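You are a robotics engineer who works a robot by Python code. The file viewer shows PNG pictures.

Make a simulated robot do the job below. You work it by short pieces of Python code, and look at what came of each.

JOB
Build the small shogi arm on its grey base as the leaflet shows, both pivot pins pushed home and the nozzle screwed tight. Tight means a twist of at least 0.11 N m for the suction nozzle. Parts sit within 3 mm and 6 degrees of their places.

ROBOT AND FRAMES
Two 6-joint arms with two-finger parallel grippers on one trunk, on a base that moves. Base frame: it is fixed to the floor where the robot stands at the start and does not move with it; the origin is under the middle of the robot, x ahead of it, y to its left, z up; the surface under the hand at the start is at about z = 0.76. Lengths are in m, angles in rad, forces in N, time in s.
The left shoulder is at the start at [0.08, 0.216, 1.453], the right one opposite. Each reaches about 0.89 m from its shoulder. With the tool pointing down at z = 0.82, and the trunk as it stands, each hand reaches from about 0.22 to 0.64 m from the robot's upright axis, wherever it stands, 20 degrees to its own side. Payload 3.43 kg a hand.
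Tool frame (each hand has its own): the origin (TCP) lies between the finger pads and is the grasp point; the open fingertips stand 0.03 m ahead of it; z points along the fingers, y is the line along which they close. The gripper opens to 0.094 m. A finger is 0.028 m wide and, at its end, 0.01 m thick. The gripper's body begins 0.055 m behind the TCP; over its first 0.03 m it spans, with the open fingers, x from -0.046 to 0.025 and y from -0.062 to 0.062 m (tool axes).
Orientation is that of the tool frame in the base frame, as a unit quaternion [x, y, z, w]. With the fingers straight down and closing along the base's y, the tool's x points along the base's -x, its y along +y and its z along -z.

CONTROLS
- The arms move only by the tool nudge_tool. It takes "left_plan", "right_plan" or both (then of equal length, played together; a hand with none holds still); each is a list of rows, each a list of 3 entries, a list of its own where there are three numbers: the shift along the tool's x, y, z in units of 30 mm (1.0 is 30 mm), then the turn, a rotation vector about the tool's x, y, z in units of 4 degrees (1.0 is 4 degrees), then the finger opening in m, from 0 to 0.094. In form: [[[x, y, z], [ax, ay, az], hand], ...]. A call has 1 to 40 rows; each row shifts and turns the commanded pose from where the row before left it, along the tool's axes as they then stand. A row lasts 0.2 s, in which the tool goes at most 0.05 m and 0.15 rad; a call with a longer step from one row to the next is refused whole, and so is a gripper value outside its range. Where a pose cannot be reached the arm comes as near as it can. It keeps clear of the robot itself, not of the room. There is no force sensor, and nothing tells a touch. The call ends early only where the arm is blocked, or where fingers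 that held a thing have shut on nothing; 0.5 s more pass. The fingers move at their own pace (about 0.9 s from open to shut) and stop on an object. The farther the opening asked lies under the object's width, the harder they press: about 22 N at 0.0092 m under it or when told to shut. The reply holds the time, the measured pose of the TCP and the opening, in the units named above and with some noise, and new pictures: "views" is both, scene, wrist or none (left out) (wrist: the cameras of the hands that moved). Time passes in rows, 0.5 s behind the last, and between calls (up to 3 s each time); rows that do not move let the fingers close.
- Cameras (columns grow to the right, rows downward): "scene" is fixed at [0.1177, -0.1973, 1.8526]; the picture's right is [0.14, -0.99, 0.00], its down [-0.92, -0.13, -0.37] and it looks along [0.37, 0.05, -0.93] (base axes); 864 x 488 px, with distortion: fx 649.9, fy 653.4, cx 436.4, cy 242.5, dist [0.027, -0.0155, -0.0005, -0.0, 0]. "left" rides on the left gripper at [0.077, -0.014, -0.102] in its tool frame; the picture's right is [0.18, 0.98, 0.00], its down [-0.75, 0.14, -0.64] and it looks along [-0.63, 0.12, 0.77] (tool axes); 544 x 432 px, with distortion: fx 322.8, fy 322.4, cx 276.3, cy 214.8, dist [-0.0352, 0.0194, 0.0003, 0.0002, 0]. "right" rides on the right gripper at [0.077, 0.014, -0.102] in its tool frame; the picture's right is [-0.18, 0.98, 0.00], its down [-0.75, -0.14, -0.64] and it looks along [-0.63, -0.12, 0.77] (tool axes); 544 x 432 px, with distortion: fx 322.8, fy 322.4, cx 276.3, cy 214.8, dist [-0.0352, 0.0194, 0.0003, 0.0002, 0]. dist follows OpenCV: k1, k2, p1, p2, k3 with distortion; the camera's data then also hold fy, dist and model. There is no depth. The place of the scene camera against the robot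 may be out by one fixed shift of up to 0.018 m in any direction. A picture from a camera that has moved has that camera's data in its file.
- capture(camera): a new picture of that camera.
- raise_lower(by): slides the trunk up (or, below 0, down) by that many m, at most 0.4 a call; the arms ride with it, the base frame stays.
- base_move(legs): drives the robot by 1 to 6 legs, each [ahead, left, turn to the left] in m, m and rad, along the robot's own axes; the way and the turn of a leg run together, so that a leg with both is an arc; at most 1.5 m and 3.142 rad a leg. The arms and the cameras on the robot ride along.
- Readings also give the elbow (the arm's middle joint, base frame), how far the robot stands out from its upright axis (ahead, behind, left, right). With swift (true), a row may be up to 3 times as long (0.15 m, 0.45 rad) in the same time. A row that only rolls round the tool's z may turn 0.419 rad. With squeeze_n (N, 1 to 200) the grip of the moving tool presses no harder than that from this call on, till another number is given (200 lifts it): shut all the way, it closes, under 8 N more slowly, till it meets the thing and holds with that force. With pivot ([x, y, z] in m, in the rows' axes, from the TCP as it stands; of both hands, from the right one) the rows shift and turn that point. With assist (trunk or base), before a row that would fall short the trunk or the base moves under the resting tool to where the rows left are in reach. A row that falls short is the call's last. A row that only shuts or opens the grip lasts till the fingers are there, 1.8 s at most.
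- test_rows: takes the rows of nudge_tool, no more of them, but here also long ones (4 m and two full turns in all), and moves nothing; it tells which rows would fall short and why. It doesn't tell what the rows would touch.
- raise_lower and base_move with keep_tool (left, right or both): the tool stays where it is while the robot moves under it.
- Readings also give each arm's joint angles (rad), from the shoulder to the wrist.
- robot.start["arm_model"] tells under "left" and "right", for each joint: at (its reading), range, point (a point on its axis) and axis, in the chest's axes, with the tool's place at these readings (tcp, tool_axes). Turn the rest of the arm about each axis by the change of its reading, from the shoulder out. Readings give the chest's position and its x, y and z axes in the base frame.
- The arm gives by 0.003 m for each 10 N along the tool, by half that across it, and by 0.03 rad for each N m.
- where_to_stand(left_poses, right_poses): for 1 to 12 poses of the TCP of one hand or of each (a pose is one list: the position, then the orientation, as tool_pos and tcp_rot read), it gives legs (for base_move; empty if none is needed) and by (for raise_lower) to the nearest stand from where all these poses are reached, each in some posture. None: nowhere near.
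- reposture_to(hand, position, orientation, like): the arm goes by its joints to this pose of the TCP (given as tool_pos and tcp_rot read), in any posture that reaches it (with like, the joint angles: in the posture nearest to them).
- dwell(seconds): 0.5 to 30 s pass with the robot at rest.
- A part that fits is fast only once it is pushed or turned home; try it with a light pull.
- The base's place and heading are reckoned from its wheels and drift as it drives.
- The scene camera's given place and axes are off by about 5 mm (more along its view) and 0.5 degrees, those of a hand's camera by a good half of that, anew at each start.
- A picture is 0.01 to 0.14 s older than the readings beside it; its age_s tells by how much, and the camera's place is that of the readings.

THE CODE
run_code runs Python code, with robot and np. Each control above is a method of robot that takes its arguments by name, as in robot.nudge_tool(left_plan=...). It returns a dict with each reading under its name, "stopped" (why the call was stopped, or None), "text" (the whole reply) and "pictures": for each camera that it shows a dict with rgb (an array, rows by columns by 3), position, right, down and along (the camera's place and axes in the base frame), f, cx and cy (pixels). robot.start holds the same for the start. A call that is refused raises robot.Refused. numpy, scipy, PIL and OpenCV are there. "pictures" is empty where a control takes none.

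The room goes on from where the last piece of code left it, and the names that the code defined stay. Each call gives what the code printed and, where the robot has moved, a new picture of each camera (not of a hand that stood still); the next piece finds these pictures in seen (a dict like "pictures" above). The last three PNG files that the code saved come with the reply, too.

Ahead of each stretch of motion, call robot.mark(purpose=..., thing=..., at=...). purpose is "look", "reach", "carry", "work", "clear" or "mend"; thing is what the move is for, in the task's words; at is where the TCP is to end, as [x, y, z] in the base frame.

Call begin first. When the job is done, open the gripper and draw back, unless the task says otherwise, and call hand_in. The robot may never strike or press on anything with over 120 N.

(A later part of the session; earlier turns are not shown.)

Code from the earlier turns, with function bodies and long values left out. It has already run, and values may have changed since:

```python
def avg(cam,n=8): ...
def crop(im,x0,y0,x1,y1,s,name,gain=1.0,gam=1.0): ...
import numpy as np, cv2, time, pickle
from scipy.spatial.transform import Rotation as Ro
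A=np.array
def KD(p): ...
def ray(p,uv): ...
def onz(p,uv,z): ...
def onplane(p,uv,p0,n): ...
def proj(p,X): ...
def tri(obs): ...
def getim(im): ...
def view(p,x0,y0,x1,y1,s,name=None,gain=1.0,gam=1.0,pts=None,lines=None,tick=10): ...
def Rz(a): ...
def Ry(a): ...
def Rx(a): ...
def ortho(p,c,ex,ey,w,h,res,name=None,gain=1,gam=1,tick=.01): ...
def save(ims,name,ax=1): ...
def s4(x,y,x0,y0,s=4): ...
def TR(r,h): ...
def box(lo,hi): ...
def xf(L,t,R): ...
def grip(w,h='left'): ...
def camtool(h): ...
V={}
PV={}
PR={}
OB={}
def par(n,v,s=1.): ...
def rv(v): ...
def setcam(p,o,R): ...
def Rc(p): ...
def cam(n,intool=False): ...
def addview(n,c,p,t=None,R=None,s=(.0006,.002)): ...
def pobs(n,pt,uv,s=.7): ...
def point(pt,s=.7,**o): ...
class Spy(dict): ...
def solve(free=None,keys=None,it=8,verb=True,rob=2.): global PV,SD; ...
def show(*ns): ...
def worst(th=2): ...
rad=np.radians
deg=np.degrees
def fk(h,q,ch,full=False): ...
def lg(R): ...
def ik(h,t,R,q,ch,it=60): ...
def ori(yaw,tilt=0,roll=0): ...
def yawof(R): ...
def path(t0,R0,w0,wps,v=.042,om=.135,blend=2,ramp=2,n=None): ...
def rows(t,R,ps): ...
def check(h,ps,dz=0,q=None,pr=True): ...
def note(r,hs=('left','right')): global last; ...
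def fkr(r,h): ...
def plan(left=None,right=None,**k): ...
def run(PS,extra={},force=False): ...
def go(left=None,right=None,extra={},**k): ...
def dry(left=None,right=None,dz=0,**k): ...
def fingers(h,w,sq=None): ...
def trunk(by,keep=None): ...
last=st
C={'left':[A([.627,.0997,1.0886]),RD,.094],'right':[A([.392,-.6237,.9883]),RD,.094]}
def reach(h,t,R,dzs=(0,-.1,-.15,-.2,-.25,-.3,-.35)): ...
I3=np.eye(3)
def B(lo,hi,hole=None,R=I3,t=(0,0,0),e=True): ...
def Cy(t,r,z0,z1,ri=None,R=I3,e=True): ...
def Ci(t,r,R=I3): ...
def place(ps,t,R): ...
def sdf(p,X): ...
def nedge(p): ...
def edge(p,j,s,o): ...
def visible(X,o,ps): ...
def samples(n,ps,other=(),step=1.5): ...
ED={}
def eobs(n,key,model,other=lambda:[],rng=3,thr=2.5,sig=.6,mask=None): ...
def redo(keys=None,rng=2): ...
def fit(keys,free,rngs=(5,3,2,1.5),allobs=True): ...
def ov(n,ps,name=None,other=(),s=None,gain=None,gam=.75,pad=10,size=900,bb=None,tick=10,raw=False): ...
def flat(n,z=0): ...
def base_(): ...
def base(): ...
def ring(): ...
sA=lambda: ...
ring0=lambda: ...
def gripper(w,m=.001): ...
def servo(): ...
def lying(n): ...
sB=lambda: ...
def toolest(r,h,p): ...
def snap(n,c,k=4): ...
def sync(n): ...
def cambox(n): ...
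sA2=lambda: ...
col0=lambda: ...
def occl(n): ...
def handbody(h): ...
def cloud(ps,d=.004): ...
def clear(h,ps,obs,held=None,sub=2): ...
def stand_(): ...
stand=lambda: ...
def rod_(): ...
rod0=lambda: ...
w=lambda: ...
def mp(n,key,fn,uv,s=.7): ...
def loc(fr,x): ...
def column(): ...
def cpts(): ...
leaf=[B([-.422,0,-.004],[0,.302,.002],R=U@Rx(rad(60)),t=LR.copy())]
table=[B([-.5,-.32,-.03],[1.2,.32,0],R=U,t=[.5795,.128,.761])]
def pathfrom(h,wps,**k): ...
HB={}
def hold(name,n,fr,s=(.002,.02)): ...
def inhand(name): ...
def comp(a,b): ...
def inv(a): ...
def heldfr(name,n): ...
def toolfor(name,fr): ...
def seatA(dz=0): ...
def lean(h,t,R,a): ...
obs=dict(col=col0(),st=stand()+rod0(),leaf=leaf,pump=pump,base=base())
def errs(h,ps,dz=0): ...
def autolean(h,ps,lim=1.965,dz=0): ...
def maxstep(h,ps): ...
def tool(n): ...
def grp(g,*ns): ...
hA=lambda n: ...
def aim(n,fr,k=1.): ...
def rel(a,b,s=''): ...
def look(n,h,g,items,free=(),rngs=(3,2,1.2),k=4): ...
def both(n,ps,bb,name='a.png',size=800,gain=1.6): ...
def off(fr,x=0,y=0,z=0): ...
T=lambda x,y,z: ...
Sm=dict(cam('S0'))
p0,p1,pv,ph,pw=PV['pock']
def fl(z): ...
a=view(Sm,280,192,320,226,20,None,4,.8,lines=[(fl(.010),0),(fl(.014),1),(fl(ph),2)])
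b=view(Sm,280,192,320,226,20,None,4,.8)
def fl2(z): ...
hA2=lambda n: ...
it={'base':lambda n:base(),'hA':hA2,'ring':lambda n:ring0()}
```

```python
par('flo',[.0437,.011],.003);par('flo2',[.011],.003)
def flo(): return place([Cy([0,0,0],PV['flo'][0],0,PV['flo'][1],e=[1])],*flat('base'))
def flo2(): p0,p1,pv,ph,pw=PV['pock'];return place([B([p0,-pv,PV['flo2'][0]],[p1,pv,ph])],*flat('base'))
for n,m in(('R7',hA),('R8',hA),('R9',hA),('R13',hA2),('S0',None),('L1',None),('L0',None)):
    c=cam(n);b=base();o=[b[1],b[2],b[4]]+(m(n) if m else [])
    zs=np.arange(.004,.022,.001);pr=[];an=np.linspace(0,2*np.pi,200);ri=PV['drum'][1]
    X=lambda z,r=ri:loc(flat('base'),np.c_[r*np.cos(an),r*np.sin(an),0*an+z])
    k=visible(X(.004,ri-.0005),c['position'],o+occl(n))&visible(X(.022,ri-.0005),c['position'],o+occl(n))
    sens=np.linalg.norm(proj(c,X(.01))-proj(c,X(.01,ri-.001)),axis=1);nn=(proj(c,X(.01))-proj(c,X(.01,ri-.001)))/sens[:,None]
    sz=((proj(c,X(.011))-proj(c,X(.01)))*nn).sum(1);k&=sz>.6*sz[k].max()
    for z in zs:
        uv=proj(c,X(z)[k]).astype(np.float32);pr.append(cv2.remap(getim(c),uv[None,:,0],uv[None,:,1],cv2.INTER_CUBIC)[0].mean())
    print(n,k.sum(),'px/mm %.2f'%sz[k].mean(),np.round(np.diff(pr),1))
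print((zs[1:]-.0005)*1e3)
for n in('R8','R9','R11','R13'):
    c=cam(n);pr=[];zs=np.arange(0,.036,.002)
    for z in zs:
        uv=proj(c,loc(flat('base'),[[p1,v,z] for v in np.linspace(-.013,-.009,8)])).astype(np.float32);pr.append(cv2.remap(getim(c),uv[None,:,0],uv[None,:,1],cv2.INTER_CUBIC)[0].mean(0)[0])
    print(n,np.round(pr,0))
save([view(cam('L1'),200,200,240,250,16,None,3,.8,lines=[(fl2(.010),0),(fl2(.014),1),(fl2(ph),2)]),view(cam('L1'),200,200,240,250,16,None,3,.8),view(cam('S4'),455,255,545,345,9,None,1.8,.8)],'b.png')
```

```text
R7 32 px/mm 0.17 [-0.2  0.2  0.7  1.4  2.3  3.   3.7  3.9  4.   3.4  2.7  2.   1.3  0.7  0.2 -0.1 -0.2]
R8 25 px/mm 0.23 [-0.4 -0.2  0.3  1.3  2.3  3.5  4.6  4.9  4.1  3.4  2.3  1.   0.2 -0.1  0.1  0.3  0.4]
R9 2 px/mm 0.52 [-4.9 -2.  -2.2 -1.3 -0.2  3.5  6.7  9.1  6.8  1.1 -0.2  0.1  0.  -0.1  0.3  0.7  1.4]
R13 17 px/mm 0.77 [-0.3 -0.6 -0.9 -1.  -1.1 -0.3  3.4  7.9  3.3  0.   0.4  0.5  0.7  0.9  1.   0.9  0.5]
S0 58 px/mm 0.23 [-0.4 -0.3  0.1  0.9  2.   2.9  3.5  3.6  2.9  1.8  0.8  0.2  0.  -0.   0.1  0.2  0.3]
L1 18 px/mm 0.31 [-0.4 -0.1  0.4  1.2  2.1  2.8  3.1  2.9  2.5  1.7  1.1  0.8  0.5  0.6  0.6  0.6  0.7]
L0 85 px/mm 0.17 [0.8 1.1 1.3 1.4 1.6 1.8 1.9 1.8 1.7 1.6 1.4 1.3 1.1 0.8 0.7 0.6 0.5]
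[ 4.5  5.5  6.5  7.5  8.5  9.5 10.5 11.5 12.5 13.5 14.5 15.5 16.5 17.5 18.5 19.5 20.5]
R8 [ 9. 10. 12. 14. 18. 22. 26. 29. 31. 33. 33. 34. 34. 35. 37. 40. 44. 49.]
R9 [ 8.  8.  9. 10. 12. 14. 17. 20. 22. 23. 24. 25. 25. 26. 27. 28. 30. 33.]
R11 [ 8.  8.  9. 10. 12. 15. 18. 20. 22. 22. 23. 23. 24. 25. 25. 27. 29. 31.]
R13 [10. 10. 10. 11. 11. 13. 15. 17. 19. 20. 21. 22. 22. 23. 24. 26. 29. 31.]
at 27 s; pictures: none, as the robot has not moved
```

```python
robot.mark(purpose='work',thing='light pull on the base servo',at=toolfor('hA',seatA(.007))[0].tolist())
go(right=[(*T(-.4,-.6,7.5),None,.006)],blend=1)
look('R14','right','Rb1',it,['hA2']);rel(seatA(),heldfr('hA2','R14'))
```

```text
right cmd [0.5777 0.1287 0.8325] read-cmd [ 0.4 -0.3  0.9] [-0.4 -0.2  1.9] fk-cmd [0.7 0.2 1.1] [-0.9 -1.   1.3] w 0.0191
rms 0.32 n 1692 N 12
d_R14 [-0.2 -0.7  0.1  1.5 -0.2 -1.1] +- [0.  0.  0.  0.7 0.3 0.3]
hA2 [ 0.4 -0.  -0.2 -0.  -9.4  1. ] +- [0.2 0.1 0.2 3.9 3.9 2. ]
 mm [0.37 0.63 8.37] deg [ 0.09 -0.47 -0.02]
at 28 s; pictures: scene, right, left
```

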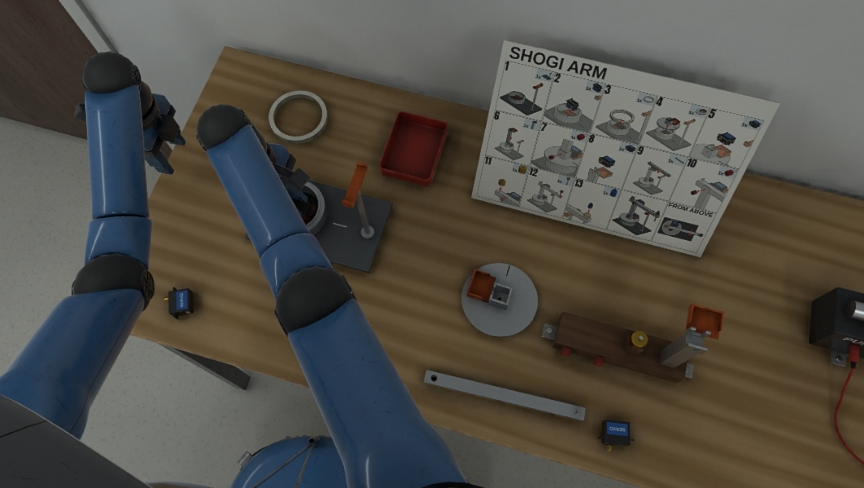

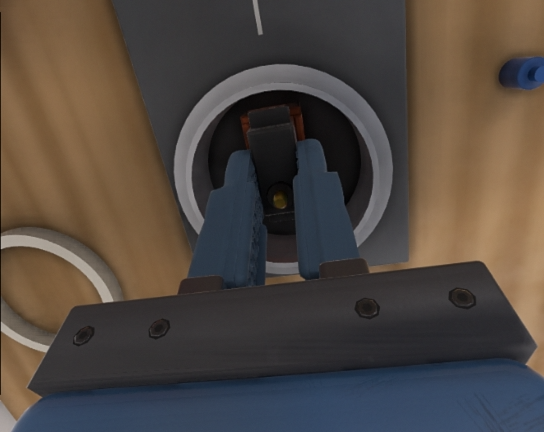

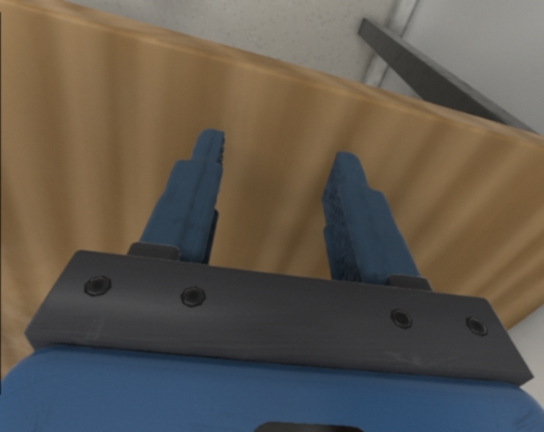

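```python
robot.mark(purpose='carry',thing='base servo down in its pocket',at=toolfor('hA',seatA(.004))[0].tolist())
go(right=[(*T(-.4,-.6,5.),None,.003)],blend=.5);fingers('right',.026)
par('wA',[0,0,.003,0,0,0],[.002,.002,.004,.02,.02,.02])
def dfr(fr,n): d=PV[n];return fr[0]+fr[1]@d[:3],fr[1]@rv(d[3:])
wA=lambda n=None:place(servo(),*dfr(seatA(),'wA'))
it={'base':lambda n:base(),'wA':wA,'ring':lambda n:ring0()}
look('R15','right','Rb1',it,['wA']);rel(seatA(),heldfr('hA2','R15'))
both('R15',base()+hA2('R15'),[220,70,340,230])
```

```text
right cmd [0.5777 0.1287 0.83  ] read-cmd [ 0.1 -0.4  0.2] [ 2.4 -0.4  1.9] fk-cmd [ 1.  -0.5  0.6] [ 1.7 -1.8 -0.8] w 0.0191
right cmd [0.5777 0.1287 0.83  ] read-cmd [-1.5  0.2 -0.3] [ 2.4 -0.4  1.9] fk-cmd [-0.3  0.4 -0.5] [ 0.2 -1.  -0.2] w 0.0263
rms 0.32 n 1487 N 12
d_R15 [-0.5  0.3  0.3 -0.  -0.8  0. ] +- [0.  0.  0.  0.7 0.3 0.3]
wA [-0.6  0.2  3.9 -1.2 -9.7  4.6] +- [0.3 0.2 0.4 6.4 5.7 2.4]
 mm [1.59 1.92 5.09] deg [ 0.02 -0.5   0.01]
at 30 s; pictures: scene, right, a.png
```

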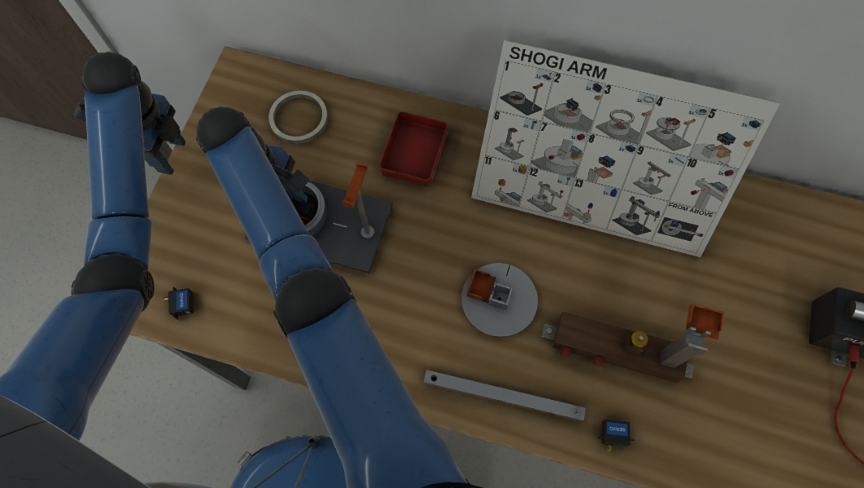

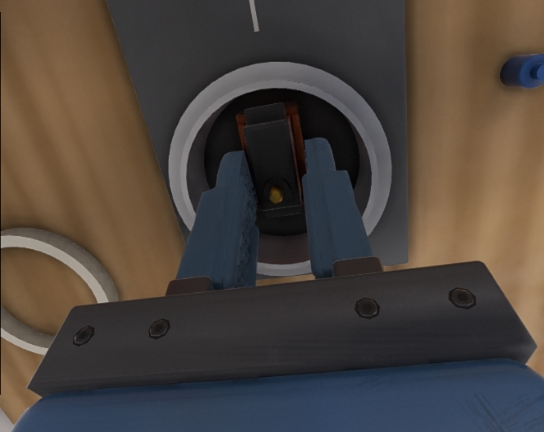

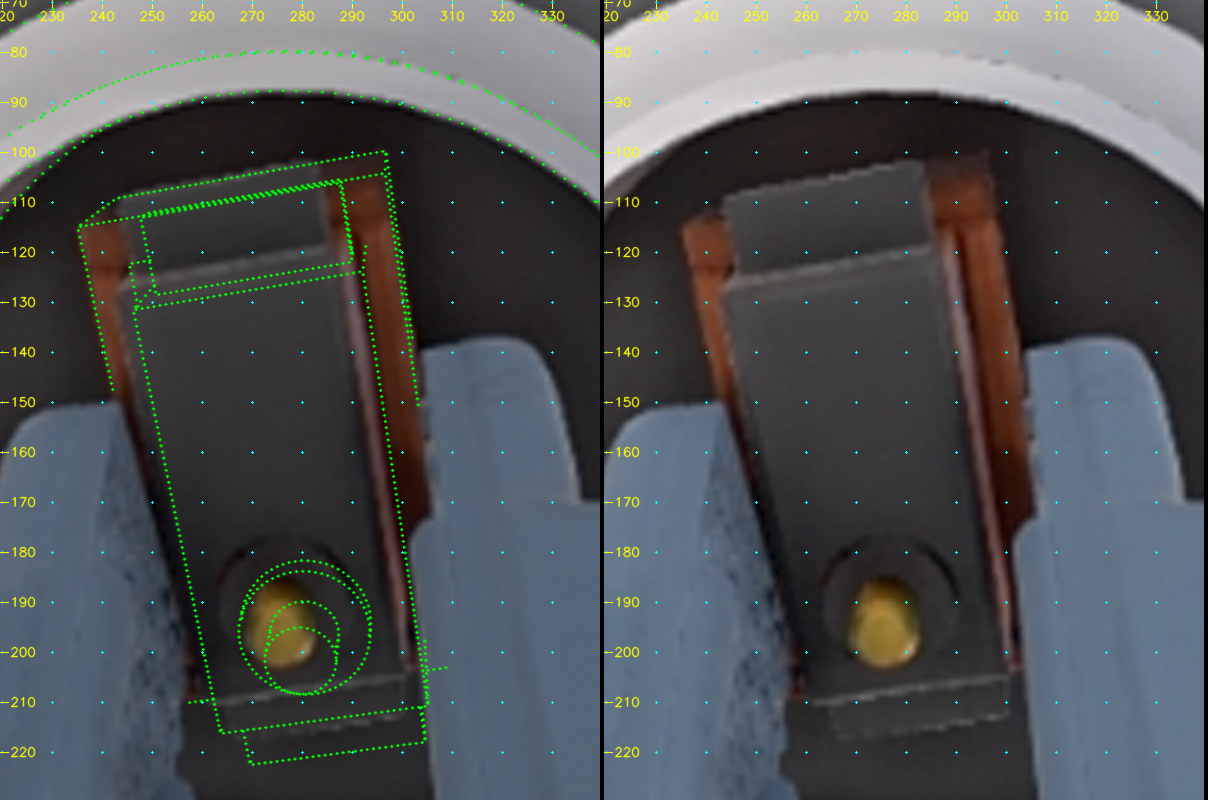

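```python
L_,W_,H_,Le,e0,e1=PV['sv'][:6]
outs=[]
for n,fr in(('R7',heldfr('hA','R7')),('R14',heldfr('hA2','R14')),('R15',dfr(seatA(),'wA'))):
    outs.append(ortho(cam(n),loc(fr,[0,0,H_]),fr[1][:,1],-fr[1][:,0],.036,.064,.00007,None,2.2,.8,.005))
save(outs,'a.png')
for n,fr in(('R5',flat('sA2')),('R7',heldfr('hA','R7')),('R8',heldfr('hA','R8')),('R13',heldfr('hA2','R13')),('R14',heldfr('hA2','R14')),('R15',dfr(seatA(),'wA'))):
    c=cam(n);res=[]
    for x0,z,ys,kind in((-Le/2,e1,(-.006,.006),'e'),(-L_/2,H_,(-.006,.006),'r'),(L_/2,H_,(-.007,-.003),'r'),(Le/2,e1,(-.006,.004),'e')):
        xs=x0+np.arange(-.0012,.0012,.00005);pr=[]
        for x in xs:
            uv=proj(c,loc(fr,[[x,y,z] for y in np.linspace(*ys,25)])).astype(np.float32);pr.append(cv2.remap(getim(c),uv[None,:,0],uv[None,:,1],cv2.INTER_CUBIC)[0].mean(0)[2])
        pr=A(pr);res.append(xs[np.argmax(pr if kind=='r' else abs(np.gradient(pr)))]*1e3)
    print(n,np.round(res,2),round(res[2]-res[1],2),round(res[3]-res[0],2))
```

```text
R5 [-26.87 -18.73  19.58  26.57] 38.32 53.44
R7 [-27.12 -20.33  19.48  26.47] 39.82 53.59
R8 [-27.27 -20.33  19.53  26.47] 39.87 53.74
R13 [-27.32 -20.28  19.43  26.67] 39.72 53.99
R14 [-27.77 -20.28  19.43  26.67] 39.72 54.44
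R15 [-26.47 -19.68  19.43  26.67] 39.12 53.14
at 30 s; pictures: a.png
```

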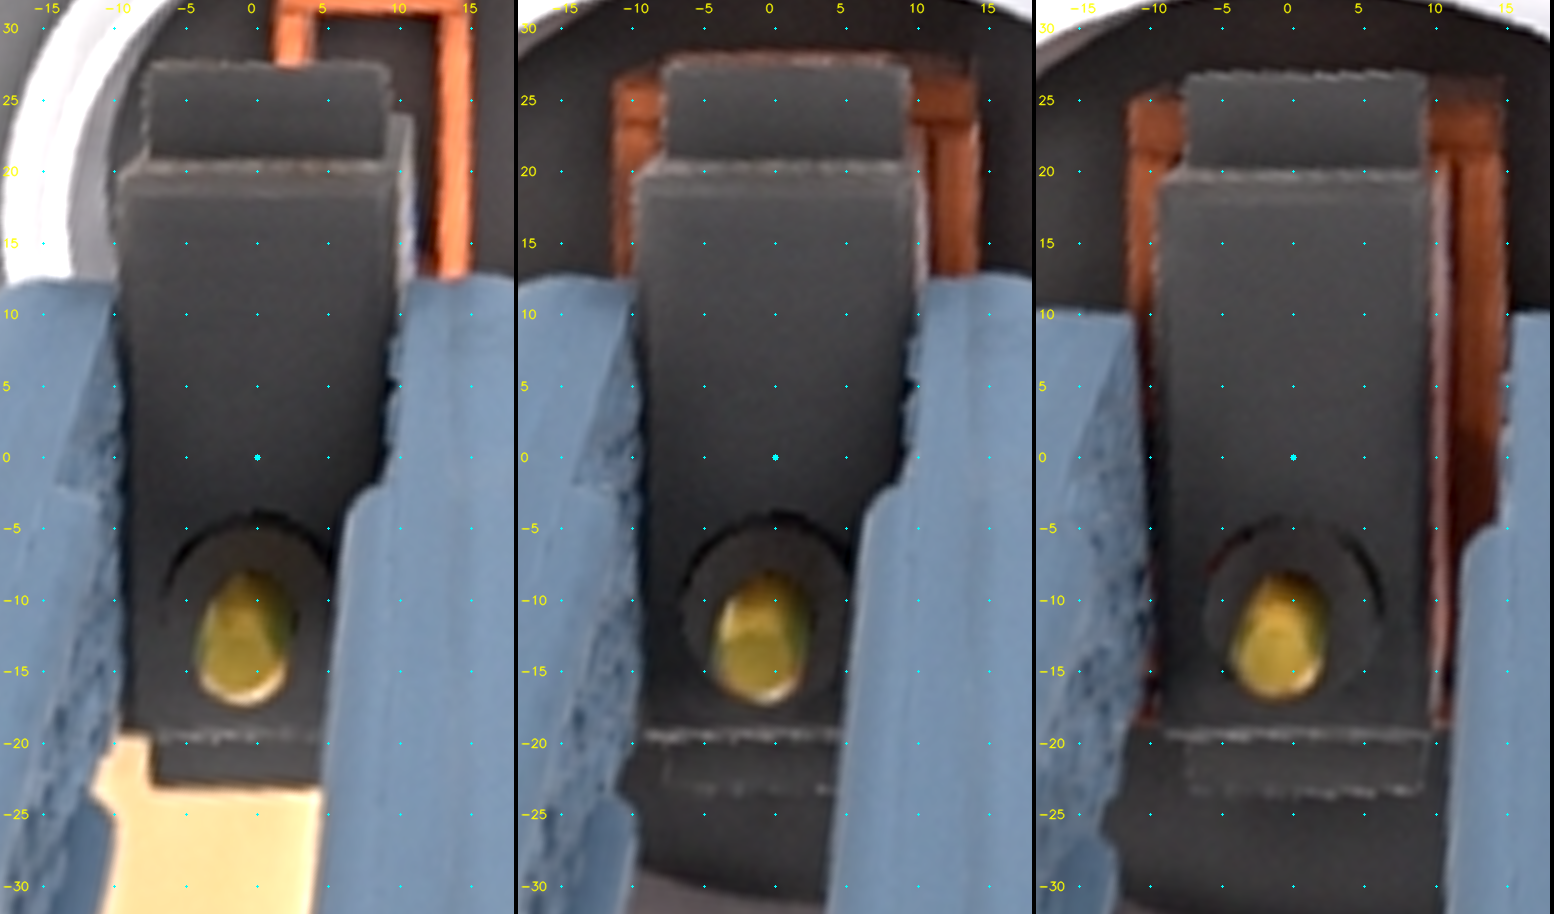

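```python
robot.mark(purpose='work',thing='press the base servo home',at=toolfor('hA',seatA(.006))[0].tolist())
go(right=[(*T(-1.4,-1.9,7.),None,.003)],blend=.3);fingers('right',0)
it={'base':lambda n:base(),'wA':wA,'ring':lambda n:ring0()}
look('R16','right','Rb1',it);rel(seatA(),heldfr('hA2','R16'))
go(right=[(*T(-1.4,-1.9,0),None,.003)],blend=.5)
look('R17','right','Rb1',it);rel(seatA(),heldfr('hA2','R17'))
go(right=[(*T(-1.4,-1.9,9),None,.005)],blend=.2)
look('R18','right','Rb1',it);rel(seatA(),heldfr('hA2','R18'))
for n in('R15','R16','R17','R18'): ED.pop((n,'wA'));OB.pop((n,'wA'))
save([view(cam(n),220,70,340,230,4,None,1.6,.75) for n in('R16','R17','R18')],'a.png')
```

```text
right cmd [0.5789 0.1275 0.832 ] read-cmd [ 0.  -0.5 -0.8] [ 2.4 -0.4  1.9] fk-cmd [0.7 0.6 0.6] [ 1.7 -1.   1.6] w 0.0263
right cmd [0.5789 0.1275 0.832 ] read-cmd [ 0.2 -0.4  1.2] [-3.2  2.6  0. ] fk-cmd [0.3 0.4 0.6] [0.5 0.4 1.6] w 0.0192
rms 0.32 n 1449 N 6
d_R16 [-0.2 -0.5  0.4  2.5 -1.7 -0. ] +- [0.  0.  0.  0.7 0.3 0.3]
 mm [-0.07 -0.37  8.09] deg [ 0.1  -0.55 -0.  ]
right cmd [0.5789 0.1275 0.825 ] read-cmd [ 0.  -0.2  8. ] [-3.4 -3.1 -0.5] fk-cmd [-0.3  1.1  9.5] [-2.3 -5.5 -0.6] w 0.0192
rms 0.32 n 1449 N 6
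d_R17 [-0.2 -0.6 -0.4  1.4 -0.5  0.1] +- [0.  0.  0.  0.7 0.3 0.3]
 mm [ 0.03 -0.42  7.87] deg [-0.18 -0.39 -0.08]
right cmd [0.5789 0.1275 0.834 ] read-cmd [-0.4  0.1 -0.3] [-4.7  1.3  0.2] fk-cmd [0.4 1.  0. ] [-2.8  1.4  0.1] w 0.0192
rms 0.32 n 1422 N 6
d_R18 [ 0.3 -0.5  0.   1.9 -0.9  0.9] +- [0.  0.  0.  0.7 0.3 0.3]
 mm [ 0.01 -0.35  8.51] deg [ 0.15 -0.33 -0.01]
at 33 s; pictures: scene, right, a.png
```

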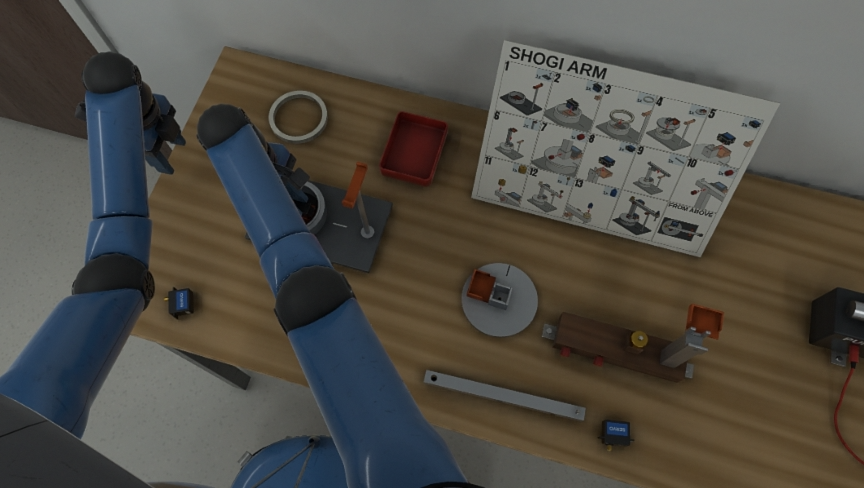

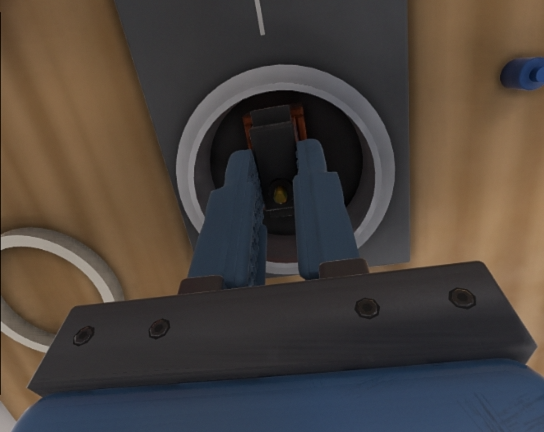

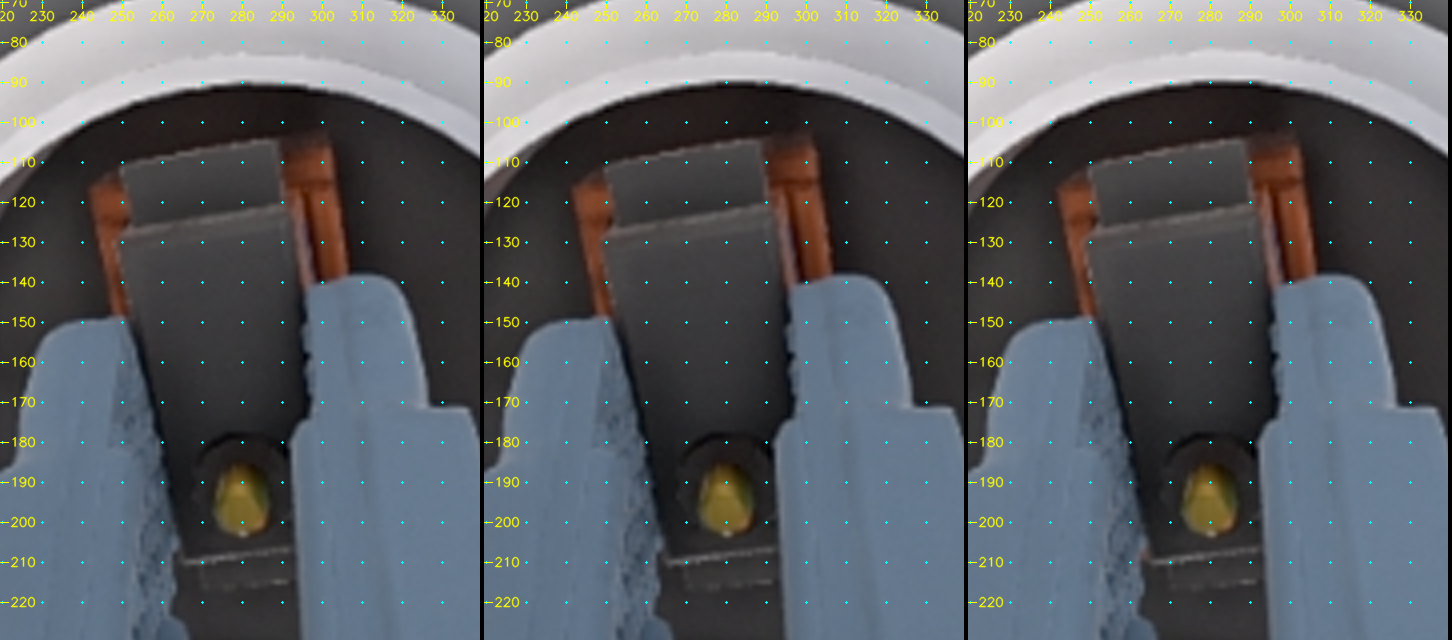

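```python
robot.mark(purpose='work',thing='light pull on the base servo',at=toolfor('hA',seatA(.012))[0].tolist())
go(right=[(*T(-1.4,-1.9,12),None,.003)],blend=.2)
it={'base':lambda n:base()+[dict(p,e=False) for p in wA()],'ring':lambda n:ring0()}
look('R19','right','Rb1',it);rel(seatA(),heldfr('hA2','R19'))
save([view(cam(n),220,70,340,230,4,None,1.6,.75) for n in('R17','R19')],'a.png')
```

```text
right cmd [0.5789 0.1275 0.837 ] read-cmd [-0.1  0.8 -0.7] [-1.9  1.1  0.2] fk-cmd [ 0.1  0.5 -0.1] [-4.7  1.2 -0.6] w 0.0192
rms 0.3 n 1323 N 6
d_R19 [-0.1 -1.2  0.6  1.7 -1.   1.3] +- [0.  0.  0.  0.6 0.3 0.3]
 mm [ 0.03 -0.43 12.08] deg [ 0.11 -0.34 -0.01]
at 34 s; pictures: scene, right, a.png
```

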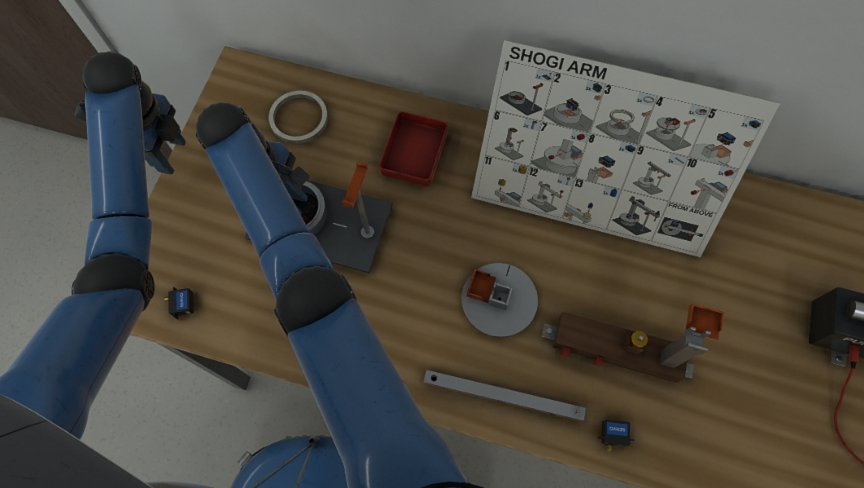

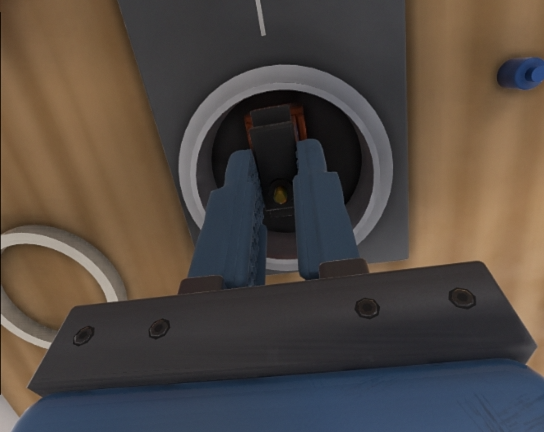

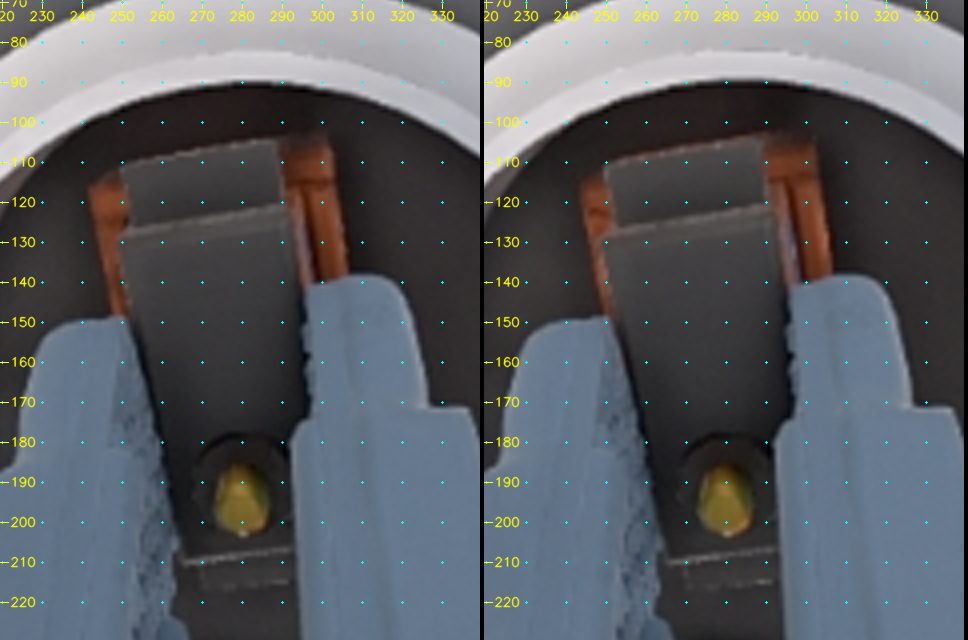

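```python
robot.mark(purpose='carry',thing='base servo down in its pocket',at=toolfor('hA',seatA(.007))[0].tolist())
go(right=[(*T(-1.2,-1.7,6.),None,.003)],blend=.5)
robot.mark(purpose='clear',thing='base servo',at=[.47,-.255,.92])
fingers('right',.028)
def tt_():
    r,h,so,sh,sw,rh=PV['ttm'];b0,b1,bv,bf,bw,bt,bs=PV['tbr'];zh,rp=PV['thole'];Rh=Rx(np.pi/2)
    return [Cy([0,0,0],r,0,h),B([-so,-so,h],[so,so,sh],sw),B([b0,so,h],[b1,bv,bf]),B([b0,bs,bf],[b0+bt,bv,bw]),B([b1-bt,bs,bf],[b1,bv,bw]),B([b0,bv-bt,bf],[b1,bv,bw]),Ci([0,-so,zh],rp,Rh),Ci([0,0,h],rh)]
c=cam('S4');X=onz(c,[[499.5,299.3],[508.8,265.5]],PV['zt'][0]+.006);print(X,deg(np.arctan2(*(X[1]-X[0])[1::-1])))
par('tt',[*X[0,:2],rad(-6)],[.02,.02,.2]);par('ttm',[.066,.006,.016,.036,.0035,.0033],.003);par('tbr',[-.013,.0335,.054,.022,.032,.003,.025],.004);par('thole',[.022,.0033],.004)
tt0=lambda n=None:place(tt_(),*flat('tt'))
for n in('S0','S4'):eobs(n,'tt',tt0)
fit([('S0','tt'),('S4','tt')],['tt','ttm','tbr'],(3,2,1.2));show('tt','ttm','tbr')
both('S4',tt0(),[455,255,545,345],gain=1.8,size=900)
```

```text
right cmd [0.5787 0.1277 0.831 ] read-cmd [ 0.7 -0.1  2.5] [-0.6 -0.3  0.4] fk-cmd [-0.3  0.1  2. ] [-0.8 -1.9  1.1] w 0.0192
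right cmd [0.5787 0.1277 0.831 ] read-cmd [0.5 0.5 0.1] [-0.6 -0.3  0.4] fk-cmd [-0.5  1.3 -1.2] [-1.4 -2.1 -0.3] w 0.0277
[[ 0.4718 -0.2551  0.7652]
 [ 0.5357 -0.2646  0.7652]] -8.454796171761096
rms 0.17 n 485 N 16
tt [ 474.9 -254.7 -170.4] +- [ 0.3  0.1 12.8]
ttm [66.2  0.4 16.4 35.5  3.8  2.4] +- [0.1 0.9 0.2 3.  0.3 0.5]
tbr [-13.3  30.8  54.   15.5  32.    3.   25. ] +- [0.5 0.9 4.  1.3 4.  0.9 4. ]
at 35 s; pictures: scene, right, a.png
```

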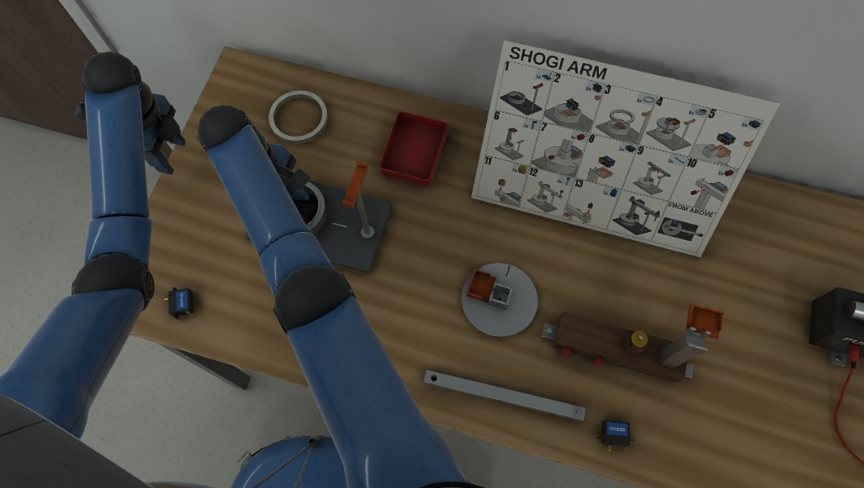

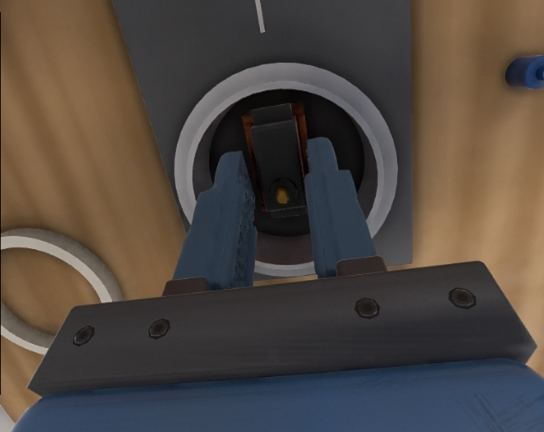

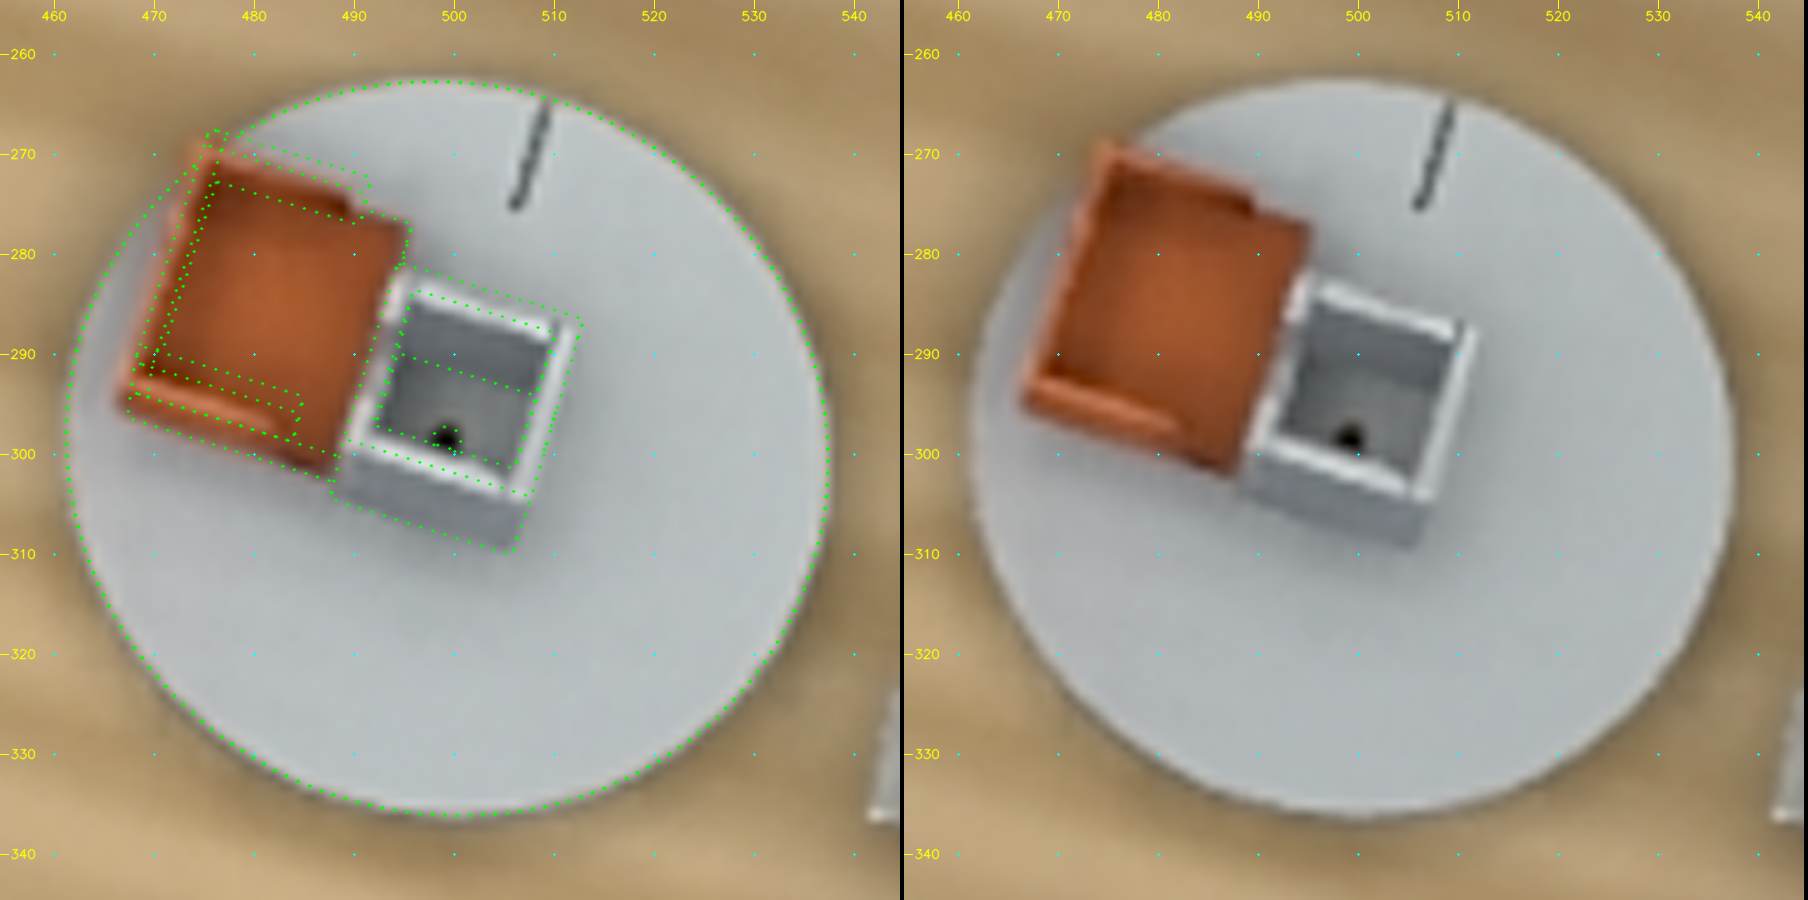

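```python
def armprims(h,q,ch,w):
    X,R,ax,pt=fk(h,q,ch,True);o=place(gripper(w,0)+handbody(h),X,R)
    for a,b,rr in((pt[1],pt[3],.06),(pt[3],pt[5],.04)):
        d=b-a;l=np.linalg.norm(d);o.append(Cy(a,rr,-.04,l+.04,R=Ro.align_vectors([d],[[0,0,1]])[0].as_matrix()))
    return o
def armarm(PS,obs=None,dz=0):
    ch=A(last['chest position'])+[0,0,dz];q={h:A(last[h+'_joint angles']) for h in C};n=len(next(iter(PS.values())));best=(9,0);bo=(9,0)
    for i in range(n):
        pr={}
        for h in C:
            p=PS[h][i] if h in PS else C[h]
            if h in PS: q[h]=ik(h,p[0],p[1],q[h],ch)[0]
            pr[h]=armprims(h,q[h],ch,p[2])
        X=cloud(pr['left'],.012);best=min(best,(min(sdf(p,X).min() for p in pr['right']),i))
        if obs:
            X=cloud(pr['left'][-2:]+pr['right'][-2:],.012);bo=min(bo,(min(sdf(p,X).min() for o in obs.values() for p in o),i))
    print('arm-arm %.3f @%d'%best,'links-obs %.3f @%d'%bo)
def prep(left=None,right=None,held={},**k):
    PS={h:autolean(h,ps) for h,ps in plan(left,right,**k).items()}
    for h in PS: check(h,PS[h]);print('  step %.3f %.3f'%maxstep(h,PS[h]));clear(h,PS[h],obs,held.get(h))
    armarm(PS,obs);return PS
obs=dict(col=col0(),st=stand()+rod0(),leaf=leaf,base=base(),tt=place(tt0(),A([0,0,.012]),I3),table=table)
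rc=flat('ring')[0];ya=-94;rr=Rz(rad(ya+90))[:,0];gr=rc-rr*.0505
c0=C['right'][0]
Wr=[(c0+[0,0,.05],None,None,.02),(*lean('right',[.50,.11,.89],ori(82,-8),14),.04),(*lean('right',[.43,.0,.91],ori(82),32),None),(*lean('right',[.485,-.255,.935],ori(81),36),.056)]
Wl=[([.66,.35,.86],None,None,.006),(gr+[0,0,.116],ori(ya),.036,.02)]
PS=prep(Wl,Wr)
```

```text
lean [1, 2, 5, 7, 8, 7, 6, 5, 3, 2, 0, 0, 0, 0, 0, 0, 0, 0]
left 18 rows err 0.0000 margin [1.6  1.1  0.57 2.86 0.12 1.1 ] end [-0.06  1.06  0.6  -0.   -1.67 -1.58] elbow [0.41 0.2  1.09] minz 0.99 maxdq 0.08
  step 0.020 0.000
left clear {}
right 18 rows err 0.0000 margin [1.18 1.17 0.13 2.66 0.05 1.49] end [ 0.1   0.07  2.41  0.   -1.85 -1.51] elbow [ 0.14 -0.22  0.87] minz 0.87 maxdq 0.25
  step 0.038 0.110
right clear {'fing-base': (10.0, 0), 'body-base': (23.9, 4)}
arm-arm 0.057 @1 links-obs 0.057 @0
at 35 s; pictures: none, as the robot has not moved
```

```python
robot.mark(purpose='reach',thing='white bearing ring',at=(gr+[0,0,.035]).tolist())
run(PS)
look('L3','left','Lr',{'ring':lambda n:ring0(),'base':lambda n:base()+[dict(p,e=False) for p in wA()]},['g_Lr'],(5,3,1.5));snap('R20','right');grp('Rt','R20');snap('S5','scene')
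ov('L3',ring0()+base(),'a.png');both('R20',tt0(),[120,0,400,200],'b.png',size=950)
```

```text
left cmd [0.7317 0.1761 0.8752] read-cmd [-1.5  0.4 -1.3] [ 1.4 -1.5  0.5] fk-cmd [-3.   1.2 -1. ] [ 1.8 -2.   1.9] w 0.0378
right cmd [ 0.485 -0.255  0.935] read-cmd [2.  1.3 1.5] [ 1.5  5.7 -0.3] fk-cmd [-0.8  1.6 -0.3] [-1.1  3.4  0.6] w 0.0564
rms 0.4 n 1716 N 12
d_L3 [ 0.   0.1 -0.1 -0.4 -0.6 -0.1] +- [0.5 0.5 0.5 1.3 1.3 1.3]
g_Lr [ 0.1  0.5 -0.2 -1.4 -2.2 -0.6] +- [0.5 0.5 0.5 1.5 1.4 1.4]
at 39 s; pictures: scene, right, left, a.png, b.png
```

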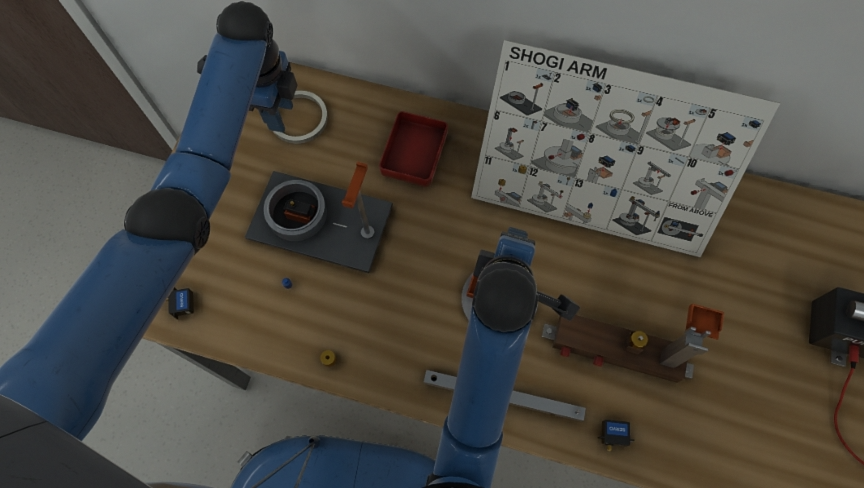

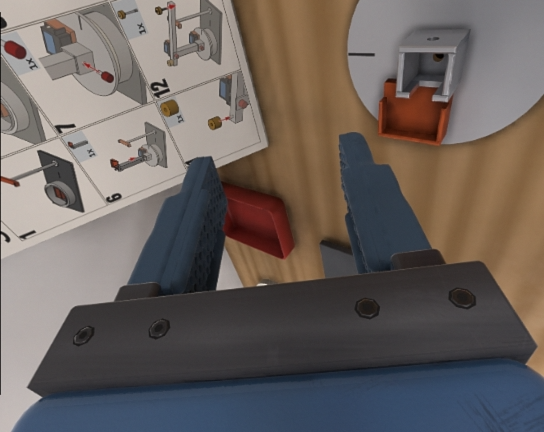

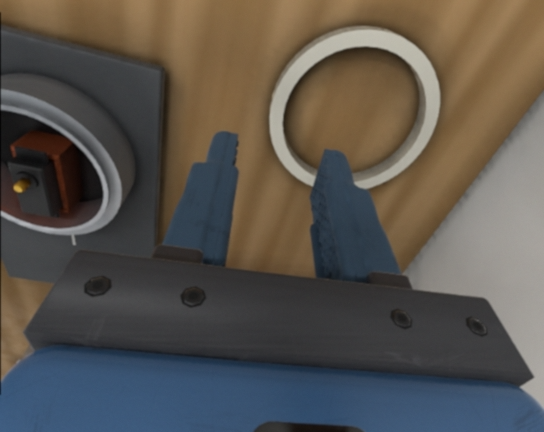

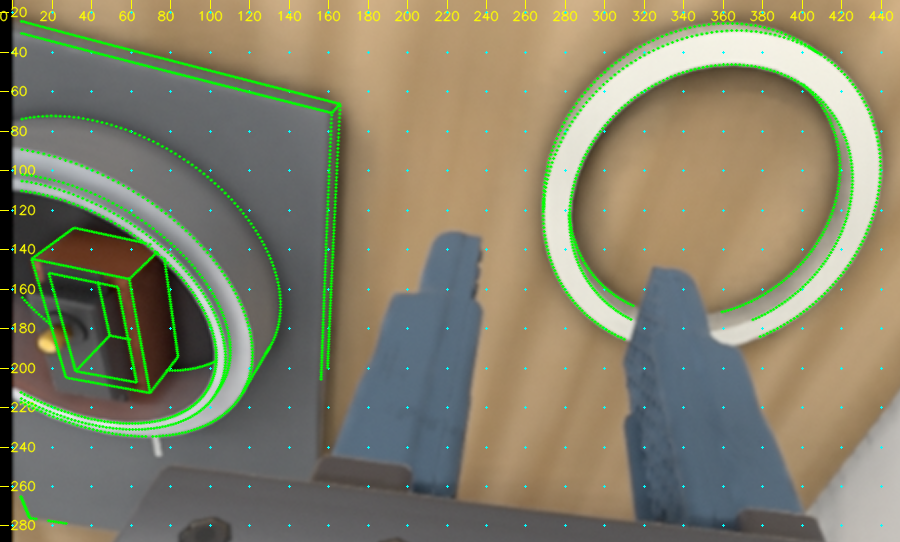

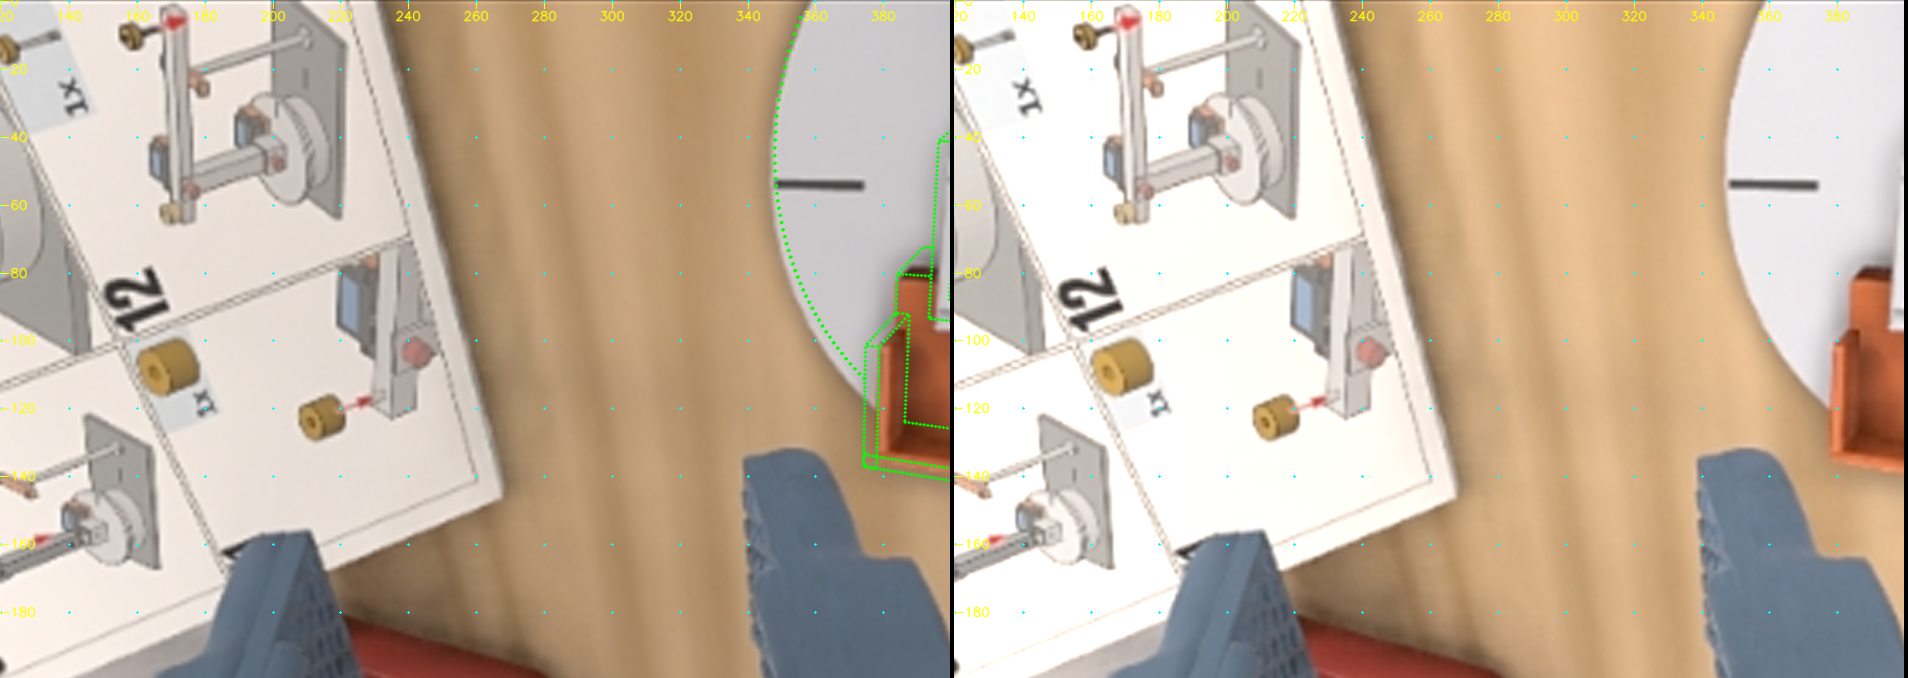

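```python
PV['wA'][:]=[0,0,.0017,0,0,0];PR['wA']=(A([0,0,.002,0,0,0]),A([.0005,.0005,.004,.01,.01,.01]))
eobs('L3','wA',wA,base);eobs('S5','wA',wA,base);fit([('L3','wA'),('S5','wA')],['wA'],(2,1.5));show('wA')
both('L3',wA(),[0,120,110,240],'a.png',size=700)
view(cam('R20'),340,0,544,160,7,'b.png',1.4,.8)
trunk(-.07)
look('L4','left','Lr',{'ring':lambda n:ring0(),'base':lambda n:base()+[dict(p,e=False) for p in wA()]},[],(4,2,1.5));snap('R21','right');grp('Rt','R21')
ov('L4',ring0()+base(),'c.png')
```

```text
rms 0.4 n 2399 N 6
wA [-0.   0.3  0.9  5.7  3.8  0.5] +- [0.2 0.3 0.2 6.  3.7 5.1]
left cmd [0.7317 0.1761 0.8052] read-cmd [-2.4  0.5 -0.3] [ 1.4 -1.5  0.5] fk-cmd [-3.8 -0.3 -0.7] [ 1.8 -1.2  3.9] w 0.0378
right cmd [ 0.485 -0.255  0.865] read-cmd [ 0.6  1.1 -0. ] [-1.9  2.8  0.1] fk-cmd [-0.5  0.2  1. ] [-1.9  2.3  0.8] w 0.0564
chest [-0.0004, -0.0009, 1.1621]
rms 0.42 n 954 N 6
d_L4 [ 0.2  0.1 -0.2 -1.2 -3.2  1.2] +- [0.  0.  0.  0.9 0.4 0.3]
at 41 s; pictures: scene, right, left, a.png, b.png, c.png
```

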